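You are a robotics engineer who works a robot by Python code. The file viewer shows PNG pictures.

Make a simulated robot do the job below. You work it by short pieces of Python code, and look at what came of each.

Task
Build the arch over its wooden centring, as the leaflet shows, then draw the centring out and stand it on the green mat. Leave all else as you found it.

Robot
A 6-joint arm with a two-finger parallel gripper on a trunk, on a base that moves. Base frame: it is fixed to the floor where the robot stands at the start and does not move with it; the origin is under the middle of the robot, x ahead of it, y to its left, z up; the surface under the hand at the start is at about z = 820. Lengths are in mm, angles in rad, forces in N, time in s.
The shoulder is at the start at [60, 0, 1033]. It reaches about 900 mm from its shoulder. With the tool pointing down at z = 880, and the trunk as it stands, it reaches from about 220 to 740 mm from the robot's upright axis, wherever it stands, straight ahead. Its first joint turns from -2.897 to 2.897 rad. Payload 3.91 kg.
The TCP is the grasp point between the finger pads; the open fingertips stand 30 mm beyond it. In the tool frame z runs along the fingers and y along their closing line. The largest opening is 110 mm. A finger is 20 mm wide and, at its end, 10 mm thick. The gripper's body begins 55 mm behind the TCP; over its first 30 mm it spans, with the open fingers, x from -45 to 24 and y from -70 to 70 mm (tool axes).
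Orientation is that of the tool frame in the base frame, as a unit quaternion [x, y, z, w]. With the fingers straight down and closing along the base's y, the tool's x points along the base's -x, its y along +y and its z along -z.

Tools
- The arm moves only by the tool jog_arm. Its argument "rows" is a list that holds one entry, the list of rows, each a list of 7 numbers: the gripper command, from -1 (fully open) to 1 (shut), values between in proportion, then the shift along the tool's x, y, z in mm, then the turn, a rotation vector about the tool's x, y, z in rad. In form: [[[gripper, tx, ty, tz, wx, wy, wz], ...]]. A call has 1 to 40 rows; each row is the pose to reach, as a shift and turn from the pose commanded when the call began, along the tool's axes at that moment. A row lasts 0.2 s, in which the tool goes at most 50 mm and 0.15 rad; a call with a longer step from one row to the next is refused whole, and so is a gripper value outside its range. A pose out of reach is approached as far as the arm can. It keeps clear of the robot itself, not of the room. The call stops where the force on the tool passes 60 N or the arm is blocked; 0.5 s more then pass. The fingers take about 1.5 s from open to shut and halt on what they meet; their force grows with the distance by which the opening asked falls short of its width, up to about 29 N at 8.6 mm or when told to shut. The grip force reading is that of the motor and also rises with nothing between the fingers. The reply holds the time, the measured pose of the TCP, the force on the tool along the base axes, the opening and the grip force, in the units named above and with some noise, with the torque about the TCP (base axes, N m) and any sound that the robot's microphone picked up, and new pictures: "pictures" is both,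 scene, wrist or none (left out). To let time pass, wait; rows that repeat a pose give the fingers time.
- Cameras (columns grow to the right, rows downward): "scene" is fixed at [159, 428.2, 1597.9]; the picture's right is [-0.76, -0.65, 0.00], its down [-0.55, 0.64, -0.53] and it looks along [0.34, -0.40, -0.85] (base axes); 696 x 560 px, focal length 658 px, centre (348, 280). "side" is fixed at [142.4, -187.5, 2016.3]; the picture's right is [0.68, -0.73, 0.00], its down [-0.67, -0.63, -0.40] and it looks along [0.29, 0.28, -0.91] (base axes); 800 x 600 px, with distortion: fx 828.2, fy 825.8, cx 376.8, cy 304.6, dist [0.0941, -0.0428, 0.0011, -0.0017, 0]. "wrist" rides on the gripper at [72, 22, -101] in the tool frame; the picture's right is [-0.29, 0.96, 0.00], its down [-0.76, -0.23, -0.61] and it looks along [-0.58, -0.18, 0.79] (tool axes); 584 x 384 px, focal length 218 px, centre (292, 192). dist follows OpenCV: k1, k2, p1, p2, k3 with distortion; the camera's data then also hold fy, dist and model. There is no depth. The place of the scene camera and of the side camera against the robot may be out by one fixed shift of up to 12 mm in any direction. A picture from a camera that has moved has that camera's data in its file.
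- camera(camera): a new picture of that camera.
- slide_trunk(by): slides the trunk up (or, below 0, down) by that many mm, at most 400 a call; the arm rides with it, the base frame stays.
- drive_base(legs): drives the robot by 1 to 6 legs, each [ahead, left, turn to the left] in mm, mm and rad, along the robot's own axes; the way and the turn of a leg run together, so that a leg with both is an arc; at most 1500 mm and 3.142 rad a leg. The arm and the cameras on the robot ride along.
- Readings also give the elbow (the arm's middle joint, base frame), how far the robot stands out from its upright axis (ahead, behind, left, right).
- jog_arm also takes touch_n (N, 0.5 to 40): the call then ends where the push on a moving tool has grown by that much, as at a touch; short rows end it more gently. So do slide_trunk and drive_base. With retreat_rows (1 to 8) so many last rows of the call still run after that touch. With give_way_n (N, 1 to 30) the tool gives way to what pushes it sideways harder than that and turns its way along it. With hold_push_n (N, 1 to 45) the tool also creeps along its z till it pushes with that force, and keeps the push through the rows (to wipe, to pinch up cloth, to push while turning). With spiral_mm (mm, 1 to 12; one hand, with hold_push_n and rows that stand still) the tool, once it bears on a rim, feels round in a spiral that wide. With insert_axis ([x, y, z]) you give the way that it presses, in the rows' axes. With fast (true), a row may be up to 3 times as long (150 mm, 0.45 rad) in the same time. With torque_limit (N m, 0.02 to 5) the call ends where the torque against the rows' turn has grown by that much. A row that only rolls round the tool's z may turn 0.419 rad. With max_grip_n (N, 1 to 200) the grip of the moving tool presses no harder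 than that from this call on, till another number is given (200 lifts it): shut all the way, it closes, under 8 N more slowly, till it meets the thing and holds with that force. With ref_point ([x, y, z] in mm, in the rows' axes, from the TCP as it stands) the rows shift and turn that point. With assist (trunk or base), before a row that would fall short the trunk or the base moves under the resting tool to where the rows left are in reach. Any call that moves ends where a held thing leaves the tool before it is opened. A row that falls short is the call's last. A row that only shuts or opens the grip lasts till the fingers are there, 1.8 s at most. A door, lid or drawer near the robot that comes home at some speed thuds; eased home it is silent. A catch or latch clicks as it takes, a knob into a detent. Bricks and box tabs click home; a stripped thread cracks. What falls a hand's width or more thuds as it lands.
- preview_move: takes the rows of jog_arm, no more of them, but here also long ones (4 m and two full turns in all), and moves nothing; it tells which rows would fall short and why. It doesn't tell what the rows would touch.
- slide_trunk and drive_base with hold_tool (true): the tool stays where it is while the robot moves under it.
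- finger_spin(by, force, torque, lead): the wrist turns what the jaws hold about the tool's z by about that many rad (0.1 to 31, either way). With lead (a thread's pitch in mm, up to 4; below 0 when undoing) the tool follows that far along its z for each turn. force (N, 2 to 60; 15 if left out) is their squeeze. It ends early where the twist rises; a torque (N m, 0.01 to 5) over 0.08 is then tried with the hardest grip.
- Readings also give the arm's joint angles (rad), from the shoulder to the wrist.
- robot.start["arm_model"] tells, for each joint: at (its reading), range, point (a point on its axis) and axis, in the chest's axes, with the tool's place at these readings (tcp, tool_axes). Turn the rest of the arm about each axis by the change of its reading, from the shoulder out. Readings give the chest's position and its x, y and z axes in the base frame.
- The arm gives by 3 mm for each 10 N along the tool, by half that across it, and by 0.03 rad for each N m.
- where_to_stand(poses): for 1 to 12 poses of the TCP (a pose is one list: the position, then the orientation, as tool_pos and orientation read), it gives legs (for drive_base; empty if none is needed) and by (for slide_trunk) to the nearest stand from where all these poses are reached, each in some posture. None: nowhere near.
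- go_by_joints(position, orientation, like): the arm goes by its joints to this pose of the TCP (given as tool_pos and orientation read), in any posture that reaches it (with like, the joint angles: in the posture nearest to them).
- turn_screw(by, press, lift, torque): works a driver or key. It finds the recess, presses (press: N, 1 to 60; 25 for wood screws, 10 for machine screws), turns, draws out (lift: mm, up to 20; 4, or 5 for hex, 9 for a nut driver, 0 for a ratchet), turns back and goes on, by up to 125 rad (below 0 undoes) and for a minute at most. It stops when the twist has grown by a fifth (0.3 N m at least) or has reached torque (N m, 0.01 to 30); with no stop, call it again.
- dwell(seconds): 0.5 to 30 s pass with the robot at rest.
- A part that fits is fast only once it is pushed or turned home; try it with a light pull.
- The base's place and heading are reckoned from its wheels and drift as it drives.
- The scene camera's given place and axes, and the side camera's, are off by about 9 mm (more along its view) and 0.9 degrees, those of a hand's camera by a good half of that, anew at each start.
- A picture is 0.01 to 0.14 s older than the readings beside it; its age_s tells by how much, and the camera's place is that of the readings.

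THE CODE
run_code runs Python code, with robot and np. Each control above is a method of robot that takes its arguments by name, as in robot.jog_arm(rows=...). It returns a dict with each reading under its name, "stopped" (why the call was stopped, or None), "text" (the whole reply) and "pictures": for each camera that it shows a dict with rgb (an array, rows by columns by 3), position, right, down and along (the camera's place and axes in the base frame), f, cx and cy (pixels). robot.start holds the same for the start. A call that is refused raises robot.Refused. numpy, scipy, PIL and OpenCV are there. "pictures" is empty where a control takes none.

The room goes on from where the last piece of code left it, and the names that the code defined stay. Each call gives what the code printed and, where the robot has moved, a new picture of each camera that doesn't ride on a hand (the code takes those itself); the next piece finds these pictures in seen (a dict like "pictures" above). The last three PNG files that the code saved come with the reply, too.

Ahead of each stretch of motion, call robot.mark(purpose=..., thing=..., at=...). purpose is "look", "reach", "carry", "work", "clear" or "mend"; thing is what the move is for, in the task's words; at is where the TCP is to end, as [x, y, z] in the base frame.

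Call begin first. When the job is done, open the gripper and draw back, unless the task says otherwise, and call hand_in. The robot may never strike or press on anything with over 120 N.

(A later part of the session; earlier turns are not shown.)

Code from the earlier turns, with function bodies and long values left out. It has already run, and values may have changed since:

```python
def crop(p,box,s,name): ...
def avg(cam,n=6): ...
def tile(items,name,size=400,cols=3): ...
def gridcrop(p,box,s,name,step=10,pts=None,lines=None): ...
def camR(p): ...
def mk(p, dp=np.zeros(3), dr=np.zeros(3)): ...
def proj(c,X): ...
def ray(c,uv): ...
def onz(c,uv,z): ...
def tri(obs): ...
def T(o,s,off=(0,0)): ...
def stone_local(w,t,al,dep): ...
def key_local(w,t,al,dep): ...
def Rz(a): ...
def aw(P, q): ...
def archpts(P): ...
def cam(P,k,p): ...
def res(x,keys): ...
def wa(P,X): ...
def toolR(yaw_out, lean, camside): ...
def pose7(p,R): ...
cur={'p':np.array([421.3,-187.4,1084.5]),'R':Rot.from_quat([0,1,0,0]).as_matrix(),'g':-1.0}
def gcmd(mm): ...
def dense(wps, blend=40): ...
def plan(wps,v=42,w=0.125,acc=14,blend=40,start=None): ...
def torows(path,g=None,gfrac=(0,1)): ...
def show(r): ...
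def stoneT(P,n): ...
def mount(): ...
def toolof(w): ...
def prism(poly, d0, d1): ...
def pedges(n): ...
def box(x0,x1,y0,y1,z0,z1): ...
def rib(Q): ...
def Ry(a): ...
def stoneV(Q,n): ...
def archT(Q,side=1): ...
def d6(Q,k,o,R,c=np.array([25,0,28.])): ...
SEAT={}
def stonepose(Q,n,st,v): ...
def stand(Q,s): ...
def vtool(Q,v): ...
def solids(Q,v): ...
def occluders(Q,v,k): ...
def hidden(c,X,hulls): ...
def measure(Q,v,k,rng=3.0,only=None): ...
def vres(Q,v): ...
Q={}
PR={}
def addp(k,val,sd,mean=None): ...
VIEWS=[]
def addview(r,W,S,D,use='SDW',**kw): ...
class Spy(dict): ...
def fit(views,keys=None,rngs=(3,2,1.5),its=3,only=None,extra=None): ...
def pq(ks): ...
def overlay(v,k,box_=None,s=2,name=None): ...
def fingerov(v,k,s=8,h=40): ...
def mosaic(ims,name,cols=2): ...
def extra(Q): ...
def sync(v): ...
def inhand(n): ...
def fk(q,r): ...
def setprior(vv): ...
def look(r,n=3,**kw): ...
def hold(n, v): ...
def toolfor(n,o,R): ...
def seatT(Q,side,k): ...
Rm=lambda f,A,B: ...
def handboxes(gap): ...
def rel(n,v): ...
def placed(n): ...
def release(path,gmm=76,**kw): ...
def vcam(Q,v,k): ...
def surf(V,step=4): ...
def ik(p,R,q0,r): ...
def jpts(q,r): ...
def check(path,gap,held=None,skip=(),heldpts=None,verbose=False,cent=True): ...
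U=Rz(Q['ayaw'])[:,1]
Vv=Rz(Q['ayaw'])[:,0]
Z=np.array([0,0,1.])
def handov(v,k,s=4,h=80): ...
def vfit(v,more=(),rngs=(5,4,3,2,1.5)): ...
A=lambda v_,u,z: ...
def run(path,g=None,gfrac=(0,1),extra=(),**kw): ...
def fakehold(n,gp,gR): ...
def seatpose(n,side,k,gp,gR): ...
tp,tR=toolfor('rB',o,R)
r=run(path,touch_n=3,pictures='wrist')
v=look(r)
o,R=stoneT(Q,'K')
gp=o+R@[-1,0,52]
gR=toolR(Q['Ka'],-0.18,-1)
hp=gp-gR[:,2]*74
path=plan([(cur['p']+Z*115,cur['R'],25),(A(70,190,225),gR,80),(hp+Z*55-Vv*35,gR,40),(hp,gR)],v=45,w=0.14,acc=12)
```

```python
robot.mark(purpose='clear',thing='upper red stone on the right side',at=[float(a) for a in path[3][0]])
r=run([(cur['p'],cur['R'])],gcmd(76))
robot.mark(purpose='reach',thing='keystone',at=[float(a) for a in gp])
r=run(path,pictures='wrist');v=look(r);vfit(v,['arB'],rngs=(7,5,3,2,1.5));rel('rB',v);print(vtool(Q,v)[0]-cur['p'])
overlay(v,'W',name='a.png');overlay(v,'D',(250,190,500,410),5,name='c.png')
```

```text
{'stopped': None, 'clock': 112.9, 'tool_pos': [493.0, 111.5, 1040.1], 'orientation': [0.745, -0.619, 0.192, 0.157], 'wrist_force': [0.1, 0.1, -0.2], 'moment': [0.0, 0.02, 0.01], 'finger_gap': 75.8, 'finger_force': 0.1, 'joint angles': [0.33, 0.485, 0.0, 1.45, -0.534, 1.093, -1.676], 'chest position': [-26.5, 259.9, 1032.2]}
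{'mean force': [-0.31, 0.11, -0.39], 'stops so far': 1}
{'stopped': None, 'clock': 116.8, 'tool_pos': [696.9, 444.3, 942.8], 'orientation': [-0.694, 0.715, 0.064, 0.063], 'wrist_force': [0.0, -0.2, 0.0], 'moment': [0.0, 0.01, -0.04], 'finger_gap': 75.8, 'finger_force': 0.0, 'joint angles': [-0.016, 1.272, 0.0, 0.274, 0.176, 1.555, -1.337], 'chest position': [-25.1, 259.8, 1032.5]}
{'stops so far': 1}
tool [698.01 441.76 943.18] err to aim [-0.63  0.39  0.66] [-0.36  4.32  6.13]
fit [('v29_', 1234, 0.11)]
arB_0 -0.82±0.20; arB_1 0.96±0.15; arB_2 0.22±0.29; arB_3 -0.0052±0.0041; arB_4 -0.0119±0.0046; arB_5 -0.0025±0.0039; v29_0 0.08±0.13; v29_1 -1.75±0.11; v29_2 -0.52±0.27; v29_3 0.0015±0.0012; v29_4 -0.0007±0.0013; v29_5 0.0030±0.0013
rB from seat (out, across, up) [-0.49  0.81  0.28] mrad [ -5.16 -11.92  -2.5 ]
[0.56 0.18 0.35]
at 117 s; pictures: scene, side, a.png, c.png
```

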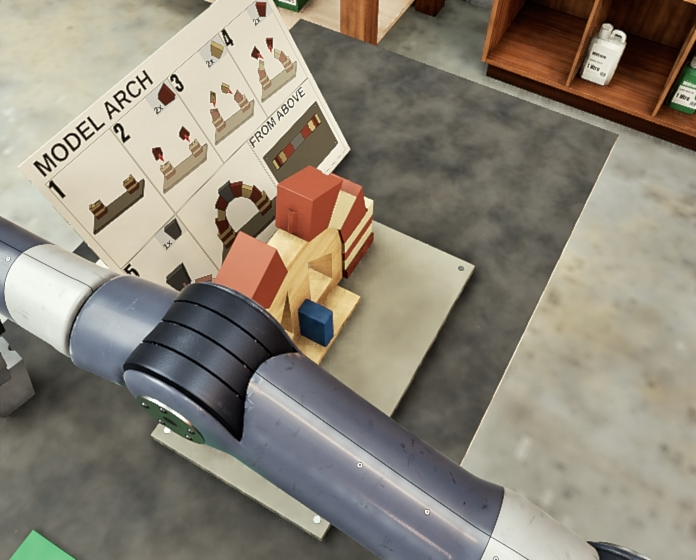

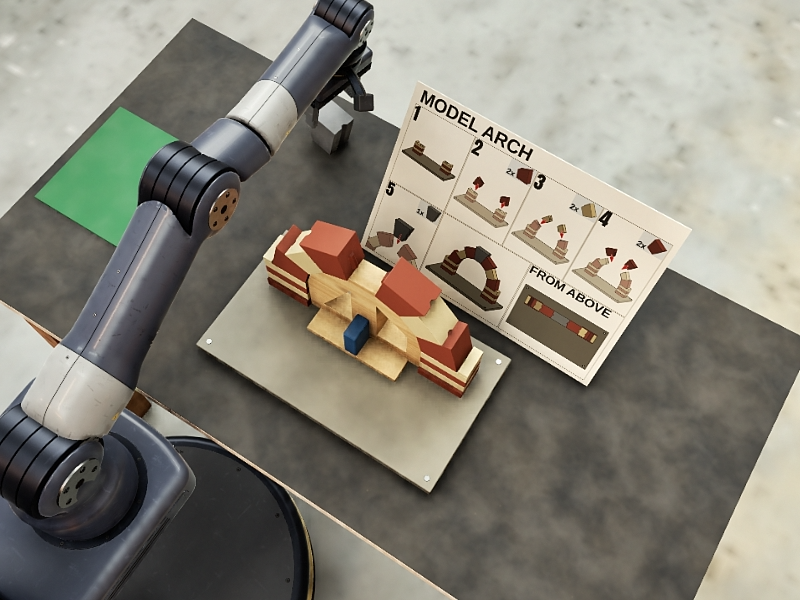

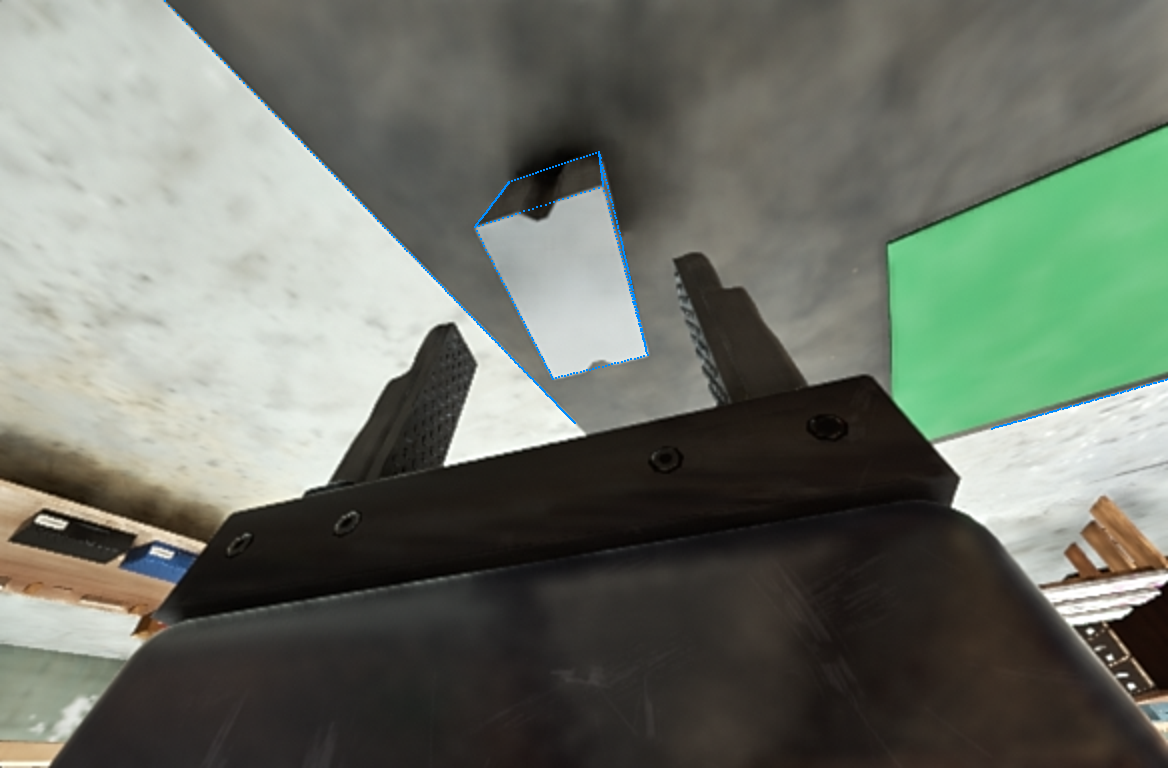

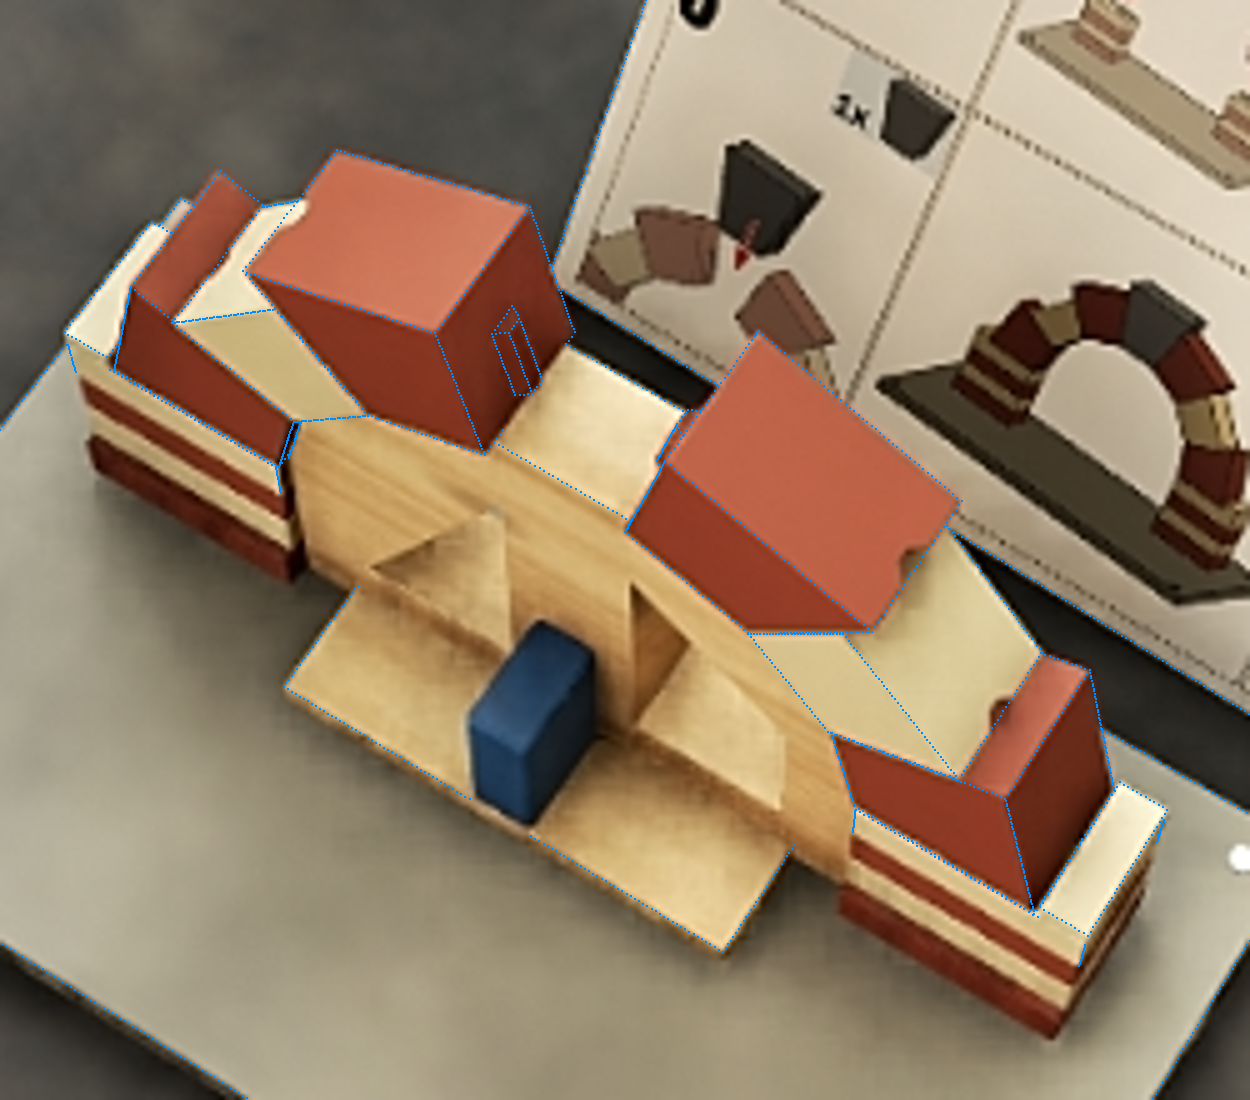

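```python
sync(v)
r=run(plan([(gp,gR)],v=24,acc=10),extra=[1],pictures='wrist');v=look(r);vfit(v);hold('K',v);sync(v);PR['hK_4']=(0,0.004)
SEAT['K']=(1,3);o,R=seatT(Q,1,3);tp,tR=toolfor('K',o,R);hp=tp+Z*48
print(wa(Q,cur['p']),wa(Q,hp))
path=plan([(cur['p']+Z*60-Vv*8,cur['R'],30),(A(130,215,215),Rm(0.6,cur['R'],tR),90),(hp+Z*75+U*4,tR,40),(hp,tR)],v=45,w=0.135,acc=10)
check(path,45,'K',verbose=['held','cam']);check(path+[(tp,tR)],45,'K')
overlay(v,'W',name='a.png')
```

```text
{'stopped': None, 'clock': 119.6, 'tool_pos': [695.9, 456.8, 868.9], 'orientation': [-0.691, 0.718, 0.061, 0.066], 'wrist_force': [-0.8, -0.1, 0.0], 'moment': [-0.03, 0.07, 0.03], 'finger_gap': 44.8, 'finger_force': 28.4, 'joint angles': [-0.035, 1.34, 0.0, 0.358, 0.176, 1.395, -1.339], 'chest position': [-25.2, 259.9, 1032.5]}
{'stops so far': 1}
tool [697.47 454.54 869.71] err to aim [-1.64 -0.07 -0.01] [-0.85 -2.69 -2.17]
fit [('v30_', 1188, 0.11)]
v30_0 0.38±0.08; v30_1 -2.05±0.08; v30_2 0.53±0.17; v30_3 0.0021±0.0011; v30_4 -0.0015±0.0011; v30_5 0.0019±0.0014
in hand raw [ 8.02  0.02 50.95] [  2.78 999.99  -2.95]
[263.28 253.27 -43.86] [  0.    -1.2  197.15]
cam (47.1, 'leaf', 0.5) held (4.8, 'table', 0.5) cam (45.2, 'leaf', 1.5) held (19.3, 'table', 1.5) cam (44.8, 'leaf', 2.5) held (43.3, 'table', 2.5) cam (48.9, 'leaf', 3.5) held (75.2, 'table', 3.5) cam (58.7, 'leaf', 4.5) held (111.3, 'table', 4.5) cam (84.7, 'leaf', 5.5) held (106.6, 'leaf', 5.5) cam (117.0, 'leaf', 6.5) held (113.1, 'leaf', 6.5) cam (136.2, 'rA', 7.5) held (118.0, 'leaf', 7.5) cam (141.0, 'rA', 8.5) held (115.5, 'rA', 8.5) cam (145.9, 'rA', 9.5) held (88.1, 'rA', 9.5) cam (154.9, 'rA', 10.5) held (68.6, 'rA', 10.5) cam (165.1, 'rB', 11.5) held (54.5, 'rA', 11.5) cam (175.4, 'rB', 12.5) held (51.4, 'rA', 12.5) cam (188.2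, 'rB', 13.5) held (58.0, 'rA', 13.5) cam (168.3, 'rB', 14.5) held (35.9, 'rA', 14.5) cam (144.7, 'rB', 15.5) held (15.7, 'rA', 15.5) cam (130.7, 'rB', 16.5) held (11.4, 'rA', 16.5) cam (126.0, 'rB', 17.5) held (10.6, 'rB', 17.5) 
rows 18 {'fingers': (22.6, 'table', 0.0), 'body': (84.5, 'leaf', 1.5), 'cam': (44.4, 'leaf', 2.0), 'held': (2.4, 'table', 0.0), 'fore': (85.0, 'rA', 0.0), 'upper': (95.9, 'rA', 0.0)} ikerr 0.0000 
 qmin [-0.03  0.49  0.    0.33  0.16  1.41 -2.07] qmax [ 0.5   1.35  0.    1.13  0.18  1.77 -1.33] max dq/row [0.09 0.12 0.   0.13 0.01 0.07 0.1 ]
every row is in reach

rows 19 {'fingers': (13.2, 'rA', 18.5), 'body': (44.2, 'rB', 18.5), 'cam': (44.4, 'leaf', 2.0), 'held': (0.1, 'rA', 18.5), 'fore': (85.0, 'rA', 0.0), 'upper': (95.9, 'rA', 0.0)} ikerr 0.0000 
 qmin [-0.03  0.49  0.    0.33  0.16  1.41 -2.1 ] qmax [ 0.5   1.35  0.    1.24  0.18  1.77 -1.33] max dq/row [0.09 0.12 0.   0.13 0.01 0.13 0.1 ]
every row is in reach
at 120 s; pictures: scene, side, a.png
```

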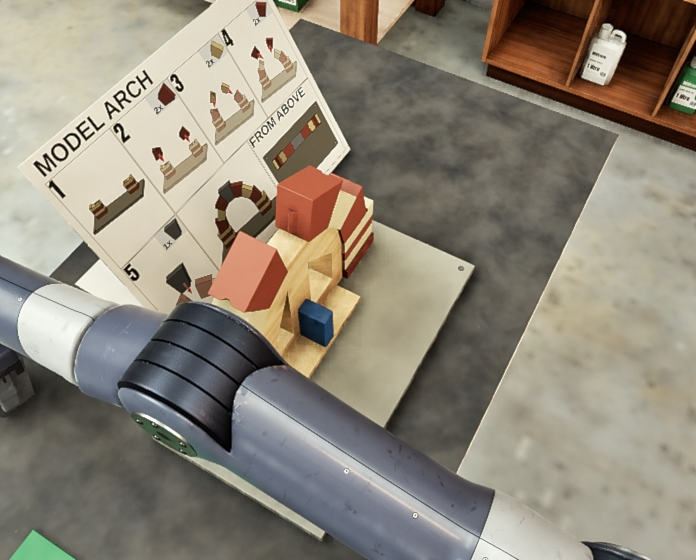

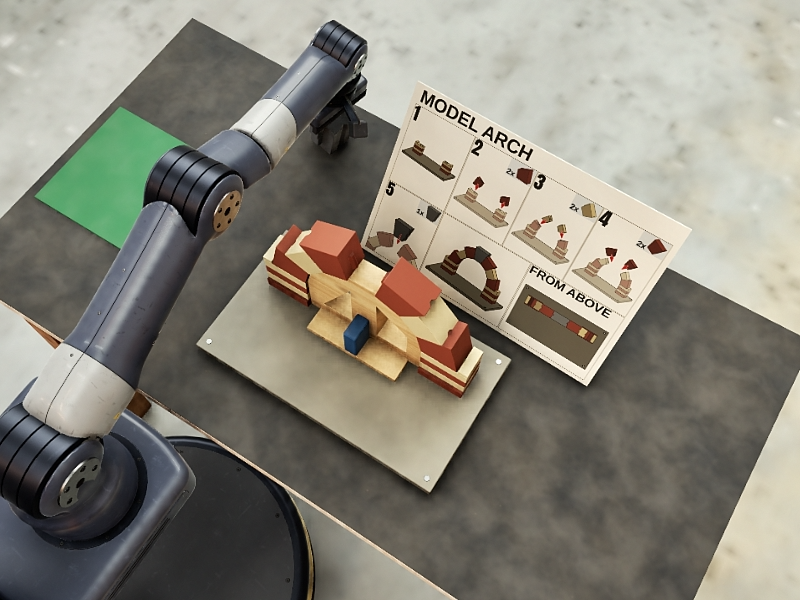

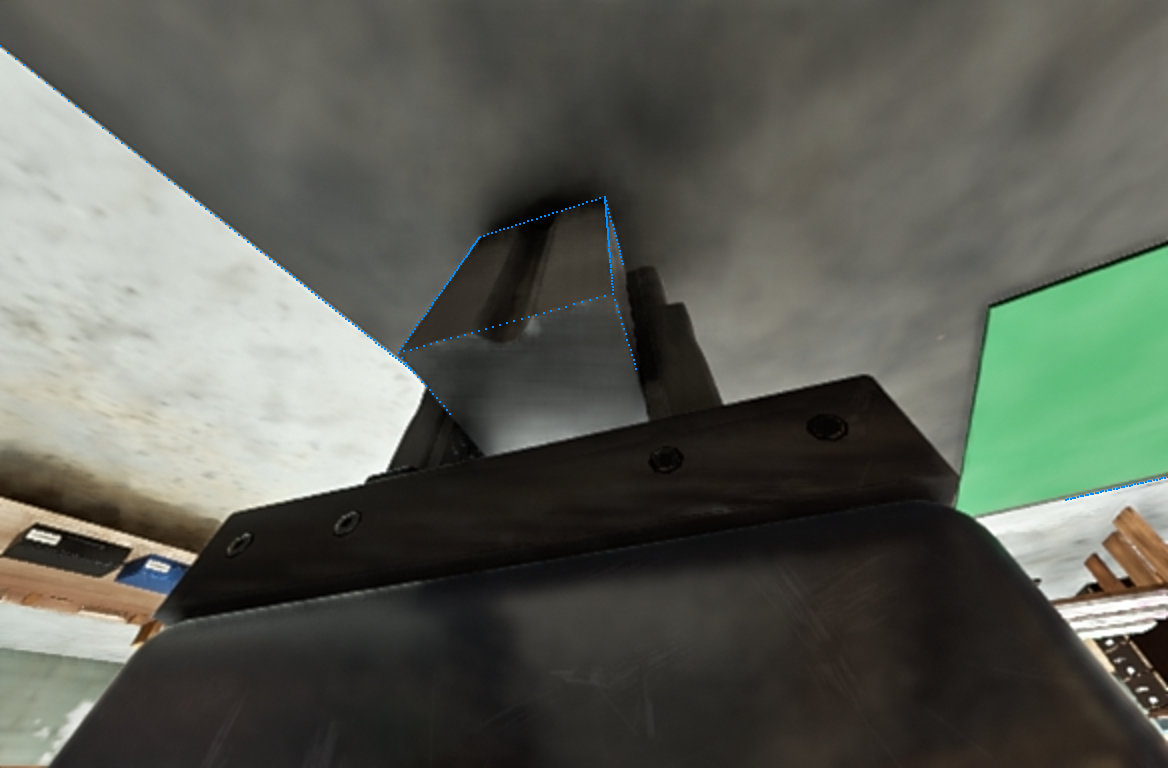

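```python
hp=tp+Z*52
path=plan([(cur['p']+Z*60-Vv*8,cur['R'],30),(A(130,215,215),Rm(0.6,cur['R'],tR),90),(hp+Z*68,tR,38),(hp,tR)],v=45,w=0.135,acc=9)
robot.mark(purpose='carry',thing='keystone into the crown',at=[float(a) for a in tp])
r=run(path,pictures='wrist');v=look(r);vfit(v,['hK'],rngs=(7,5,4,3,2))
ks=fit([VIEWS[25]]+VIEWS[-3:],keys=lambda k:k[0]=='v' or k[:3] in('hK_','arB','arA','st3'),rngs=(2,1.5,),its=6);rel('K',v);rel('rB',v);rel('rA',v)
S=solids(Q,v)
for n in ('rA','rB'): print(n,wa(Q,S[n][0][[3,7]].mean(0)),wa(Q,S[n][0][[2,6]].mean(0)))
print('key bottom',wa(Q,S['K'][0][[0,4]].mean(0)),wa(Q,S['K'][0][[1,5]].mean(0)))
overlay(v,'W',name='a.png');overlay(v,'S',(170,110,390,330),5,name='b.png')
```

```text
{'stopped': None, 'clock': 123.8, 'tool_pos': [483.3, 158.1, 1113.5], 'orientation': [0.765, -0.637, -0.07, -0.058], 'wrist_force': [-0.1, 0.2, -1.6], 'moment': [0.02, -0.03, 0.01], 'finger_gap': 44.8, 'finger_force': 28.7, 'joint angles': [0.503, 0.499, 0.0, 1.134, 0.159, 1.593, -2.073], 'chest position': [-27.1, 260.4, 1033.3]}
{'stops so far': 1}
tool [ 484.43  155.69 1113.94] err to aim [-1.84 -0.69 -0.35] [1.28 0.03 0.24]
fit [('v31_', 1407, 0.13)]
hK_0 0.14±0.09; hK_1 -0.39±0.08; hK_2 -0.02±0.14; hK_3 0.0042±0.0019; hK_4 0.0010±0.0015; hK_5 -0.0047±0.0020; v31_0 1.61±0.09; v31_1 -1.98±0.09; v31_2 -0.40±0.14; v31_3 -0.0003±0.0005; v31_4 -0.0006±0.0008; v31_5 0.0052±0.0007
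fit [('v25_', 1500, 0.11), ('v29_', 1242, 0.1), ('v30_', 1196, 0.1), ('v31_', 1411, 0.13)]
K from seat (out, across, up) [-2.1   0.06 51.48] mrad [ 6.34  0.15 -6.84]
rB from seat (out, across, up) [-0.36  0.76  0.52] mrad [ -3.83 -12.96  -0.41]
rA from seat (out, across, up) [-0.71  0.16  0.56] mrad [ 1.22 -5.61 -1.86]
rA [-0.18 21.99 96.78] [ -0.05  34.95 155.04]
rB [  0.94 -22.28  96.6 ] [  1.02 -34.8  154.96]
key bottom [ -0.45 -24.06 149.08] [ -0.15  19.85 149.07]
at 124 s; pictures: scene, side, a.png, b.png
```

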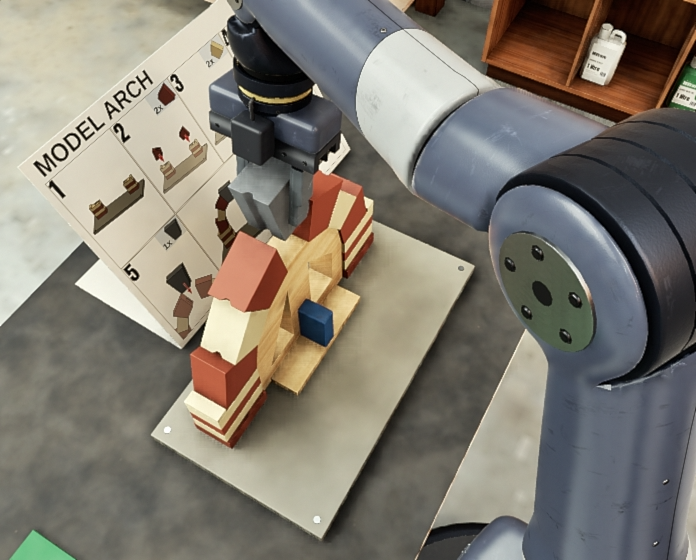

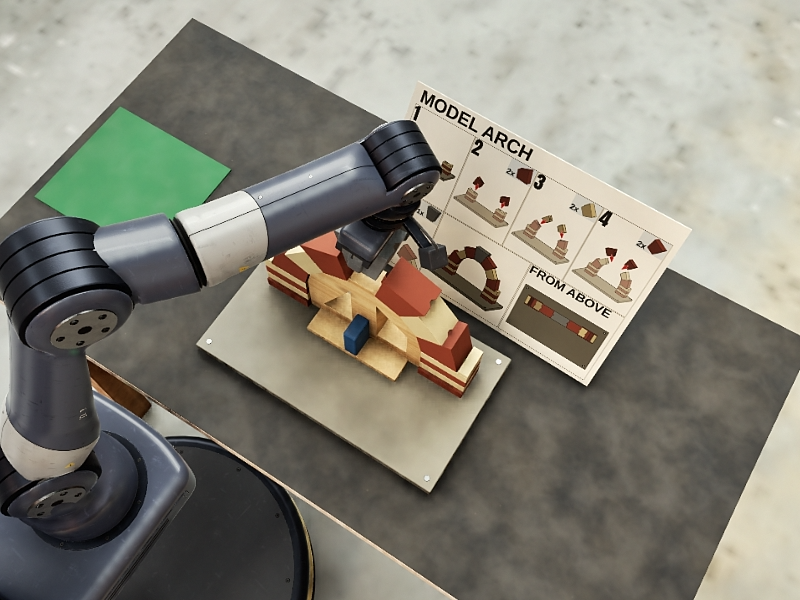

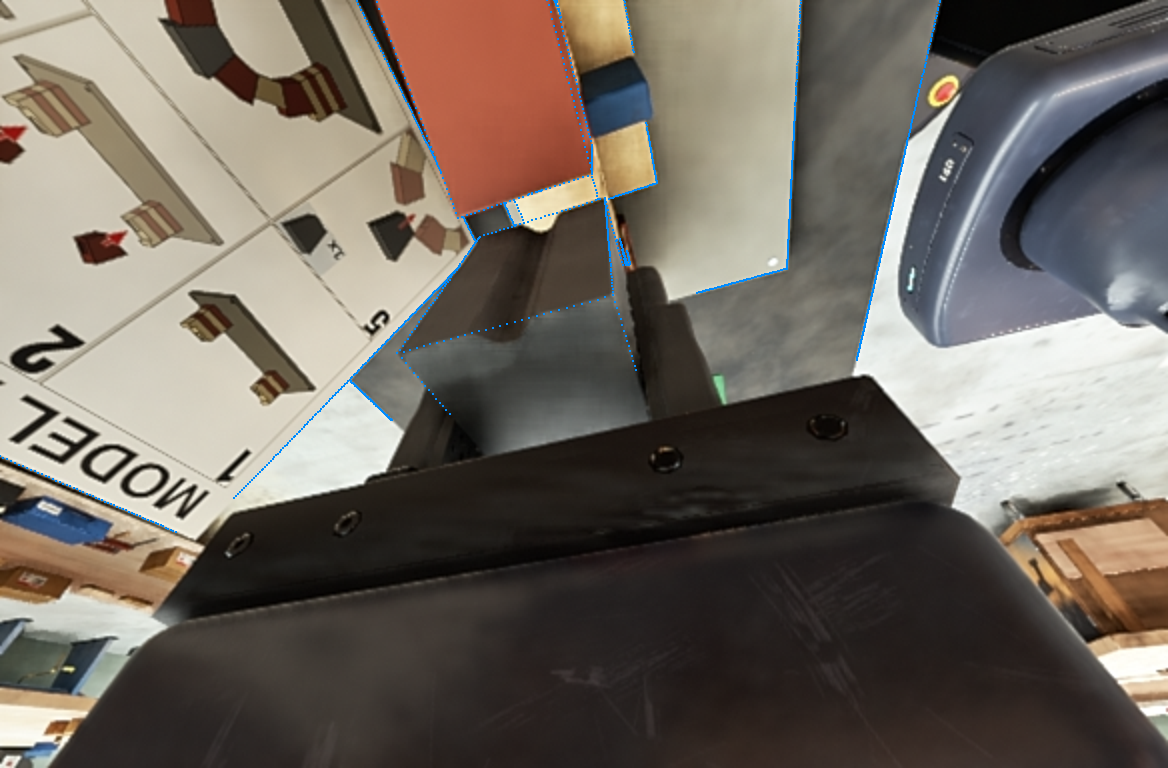

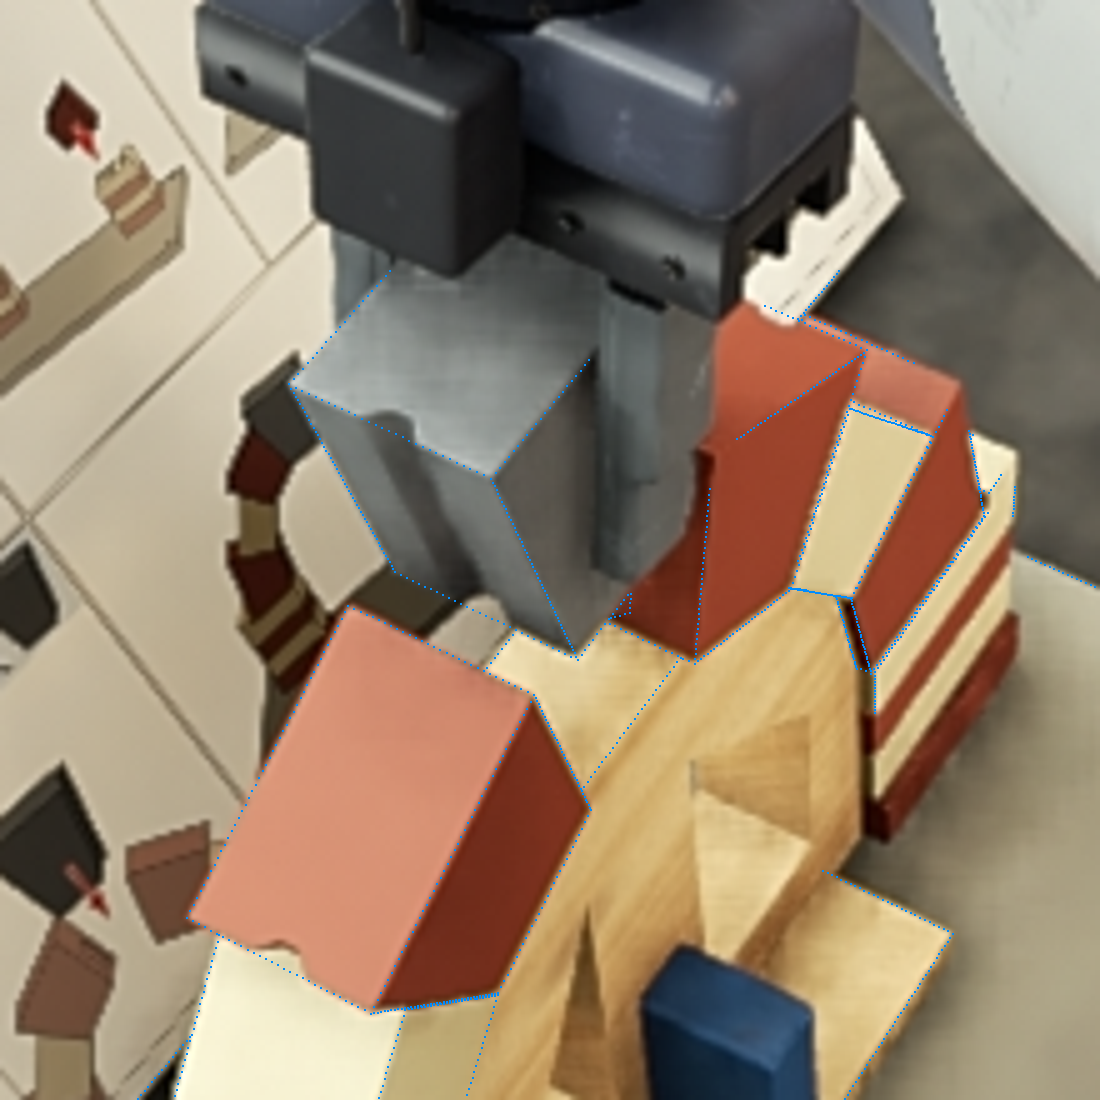

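```python
sync(v);o,R=seatT(Q,1,3);tp,tR=toolfor('K',o+Vv*0.4,R)
p1=plan([(tp+Z*35,tR,8),(tp+Z*8,tR)],v=5,acc=5)
path=p1+[(tp+Z*h,tR) for h in (5.5,3.5,2,1,0.2,-0.5)]
r=run(path,touch_n=3.5,pictures='wrist');v=look(r);vfit(v);rel('K',v)
overlay(v,'W',name='a.png');overlay(v,'S',(170,130,400,400),4.5,name='b.png');overlay(v,'D',(250,190,500,410),5,name='c.png')
```

```text
{'stopped': "stopped in row 16: the force on the tool changed by as much as was asked; the commanded pose now lies on the row's line, as far along as the tool got", 'clock': 127.4, 'tool_pos': [483.9, 158.5, 1064.0], 'orientation': [0.769, -0.634, -0.064, -0.061], 'wrist_force': [0.7, -0.1, -1.2], 'moment': [0.02, -0.04, -0.03], 'finger_gap': 44.8, 'finger_force': 28.9, 'joint angles': [0.499, 0.522, 0.0, 1.251, 0.162, 1.447, -2.103], 'chest position': [-27.1, 260.3, 1033.3]}
{'stops so far': 1, 'stopped in row 16': "the force on the tool changed by as much as was asked; the commanded pose now lies on the row's line, as far along as the tool got"}
of 16 rows
tool [ 485.6   156.42 1064.22] err to aim [-0.87  0.37  0.22] [-0.49  2.1   1.07]
fit [('v32_', 1196, 0.15)]
v32_0 -1.14±0.07; v32_1 -0.48±0.07; v32_2 -0.93±0.11; v32_3 0.0012±0.0004; v32_4 -0.0002±0.0007; v32_5 0.0009±0.0009
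K from seat (out, across, up) [ 0.34 -0.11  2.31] mrad [-5.01  5.18  3.15]
at 127 s; pictures: scene, side, a.png, b.png, c.png
```

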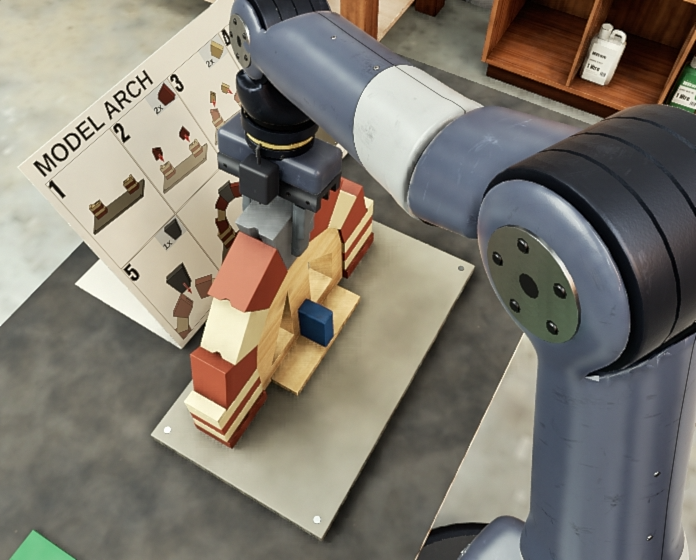

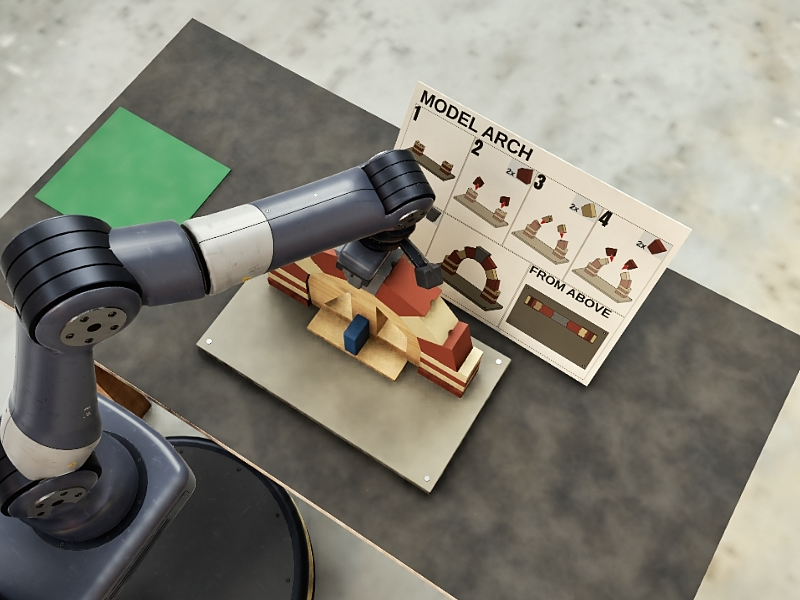

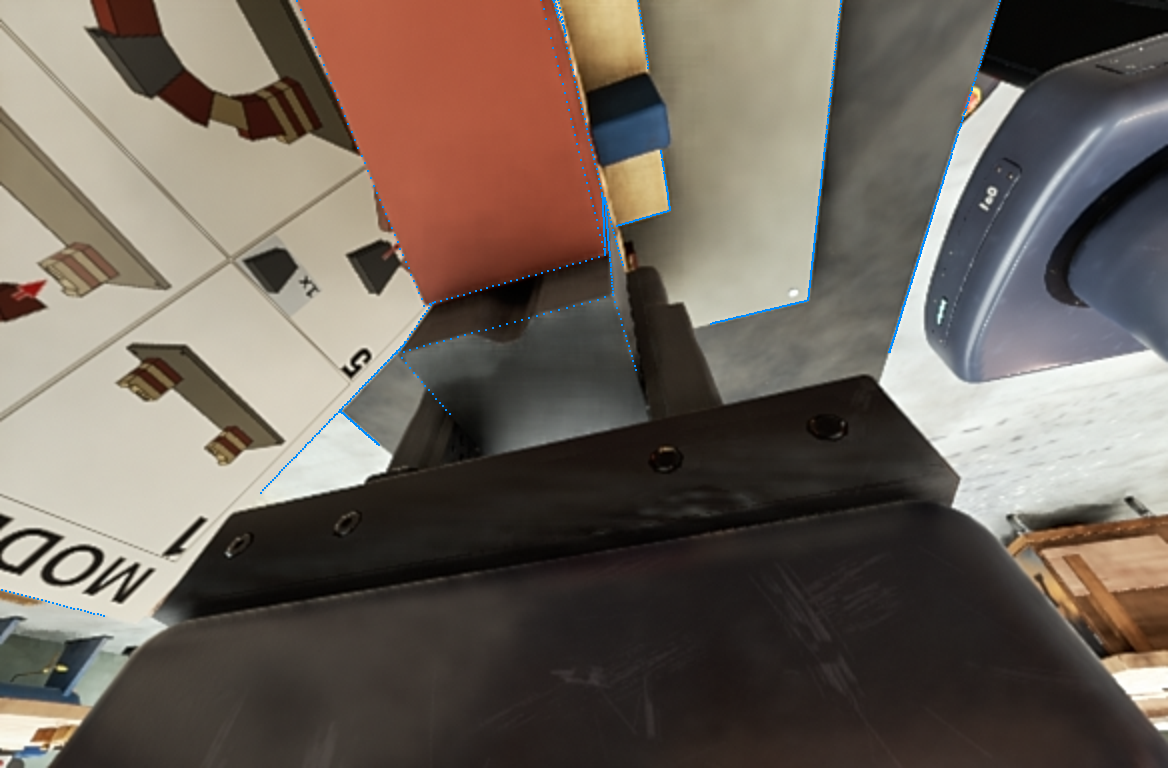

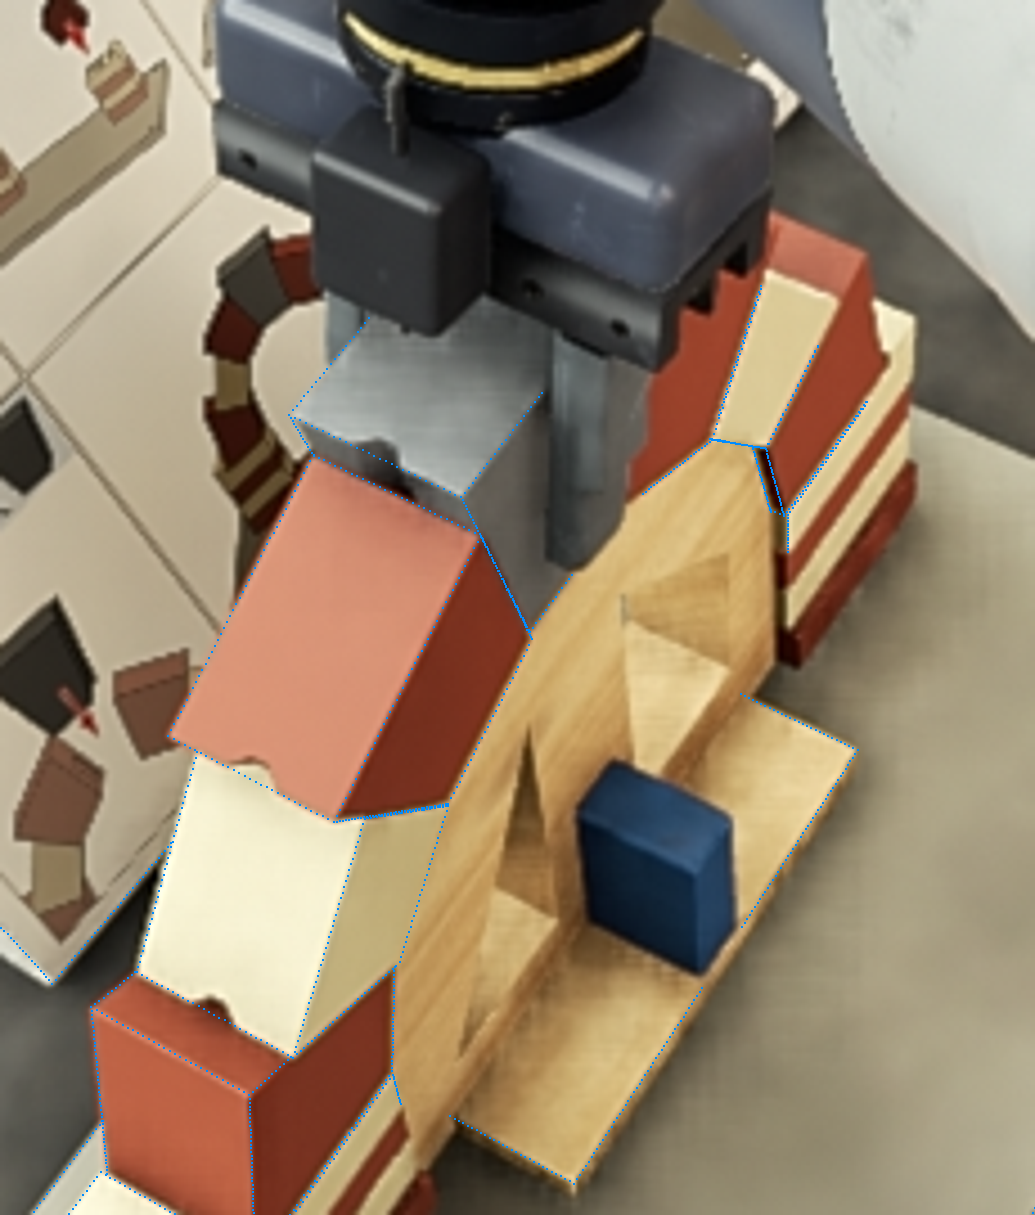

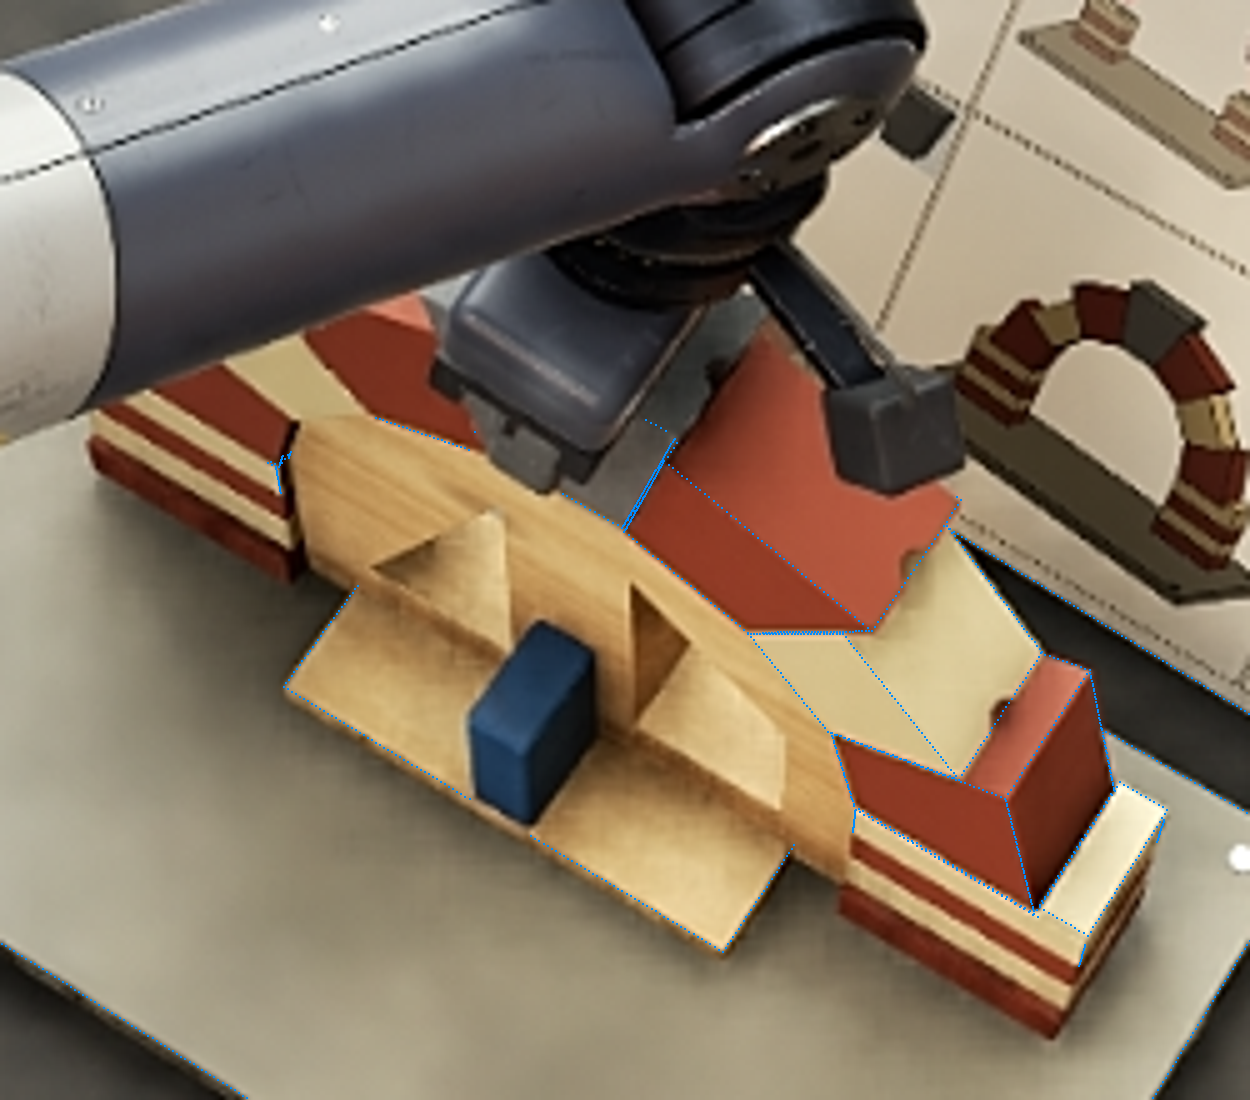

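```python
sync(v);placed('K');Q['aK_2']=1.5
gR=toolR(Q['ayaw']+np.pi,0.55,1);gp=A(-48,0,-22);hp=gp-gR[:,2]*70
path=plan([(cur['p']+Z*78,cur['R'],20),(A(-105,0,215),Rm(0.6,cur['R'],gR),60),(hp-gR[:,2]*45,gR,30),(hp,gR)],v=45,w=0.14,acc=12)
check(path,76,verbose=['fingers','body'])
p2=plan([(gp,gR)],start=(hp,gR));check(path+p2,50,skip=('K','rA','rB'))
p3=plan([(gp-Vv*75,gR,15),(gp-Vv*85+Z*35,gR,30),(gp-Vv*85+Z*35+U*330,gR,60),(gp+Z*30+U*479+Vv*25,gR,25),(gp-Z*12+U*479+Vv*25,gR)],start=(gp,gR))
check((path+p2)[::3]+p3,21,skip=('K','rA','rB','handle'))
cD=vcam(Q,v,'D');print([wa(Q,onz(cD,uv,Q['ztab']+2)) for uv in [(121,107),(231,171),(149,265),(35,197)]])
```

```text
fingers (15.2, 'K', 0.5) body (32.3, 'K', 0.5) fingers (15.3, 'K', 1.5) body (48.5, 'K', 1.5) fingers (15.5, 'K', 2.5) body (75.5, 'K', 2.5) fingers (22.0, 'K', 3.5) body (100.8, 'K', 3.5) fingers (22.5, 'K', 4.5) body (101.4, 'K', 4.5) fingers (21.1, 'K', 5.5) body (99.4, 'K', 5.5) fingers (19.6, 'K', 6.5) body (98.5, 'K', 6.5) fingers (18.0, 'K', 7.5) body (99.2, 'K', 7.5) fingers (18.4, 'K', 8.5) body (100.1, 'K', 8.5) fingers (20.0, 'K', 9.5) body (100.3, 'K', 9.5) fingers (25.7, 'K', 10.5) body (98.6, 'K', 10.5) fingers (37.4, 'K', 11.5) body (91.3, 'K', 11.5) fingers (45.8, 'K', 12.5) body (83.0, 'K', 12.5) fingers (51.6, 'rB', 13.5) body (80.2, 'K', 13.5) fingers (57.4, 'rB', 14.5) body (79.5, 'K', 14.5) fingers (62.5, 'cB', 15.5) body (80.6, 'K', 15.5) fingers (49.0, 'handle', 16.5) body (71.0, 'K', 16.5) fingers (36.8, 'handle', 17.5) body (62.5, 'K', 17.5) fingers (33.4, 'handle', 18.5) body (59.7, 'K', 18.5) 
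rows 19 {'fingers': (14.1, 'K', 3.0), 'body': (29.6, 'K', 0.0), 'cam': (65.3, 'K', 0.0), 'fore': (131.7, 'K', 18.5), 'upper': (153.7, 'table', 0.0)} ikerr 0.0000 
 qmin [ 0.5   0.12  0.    1.1   0.16  0.47 -2.1 ] qmax [ 0.76  0.53  0.    2.04  0.83  1.64 -1.24] max dq/row [0.03 0.08 0.   0.09 0.09 0.15 0.09]
every row is in reach

rows 24 {'fingers': (6.0, 'cent', 23.5), 'body': (27.5, 'cent', 23.5), 'cam': (84.5, 'plate', 23.5), 'fore': (106.3, 'cent', 23.5), 'upper': (153.7, 'table', 0.0)} ikerr 0.0000 
 qmin [ 0.5   0.12  0.    1.1   0.16  0.34 -2.1 ] qmax [ 0.76  0.55  0.    2.04  1.14  1.64 -1.24] max dq/row [0.03 0.08 0.   0.09 0.12 0.15 0.11]
every row is in reach

rows 27 {'fingers': (12.5, 'cent', 8.5), 'body': (34.0, 'cent', 8.5), 'cam': (85.4, 'plate', 8.5), 'fore': (112.3, 'cent', 8.5), 'upper': (153.7, 'table', 0.0)} ikerr 0.0000 
 qmin [-0.76  0.12  0.    1.1  -1.22  0.04 -2.1 ] qmax [0.8  0.71 0.   2.4  1.28 1.64 1.64] max dq/row [0.22 0.15 0.   0.27 2.74 0.41 2.92]
would fall short: row 17, 18, 19, 20, 21, 22 (row 17: the arm can't take that pose from this posture; short by 15.0 mm and 0.0 rad; another posture of the arm reaches the last pose; with assist the robot looks for a place from which the rows are in reach)
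[array([119.53, 599.43, -93.42]), array([117.3 , 359.95, -93.42]), array([-98.11, 362.89, -93.42]), array([-99.71, 599.63, -93.42])]
at 127 s; pictures: scene, side
```

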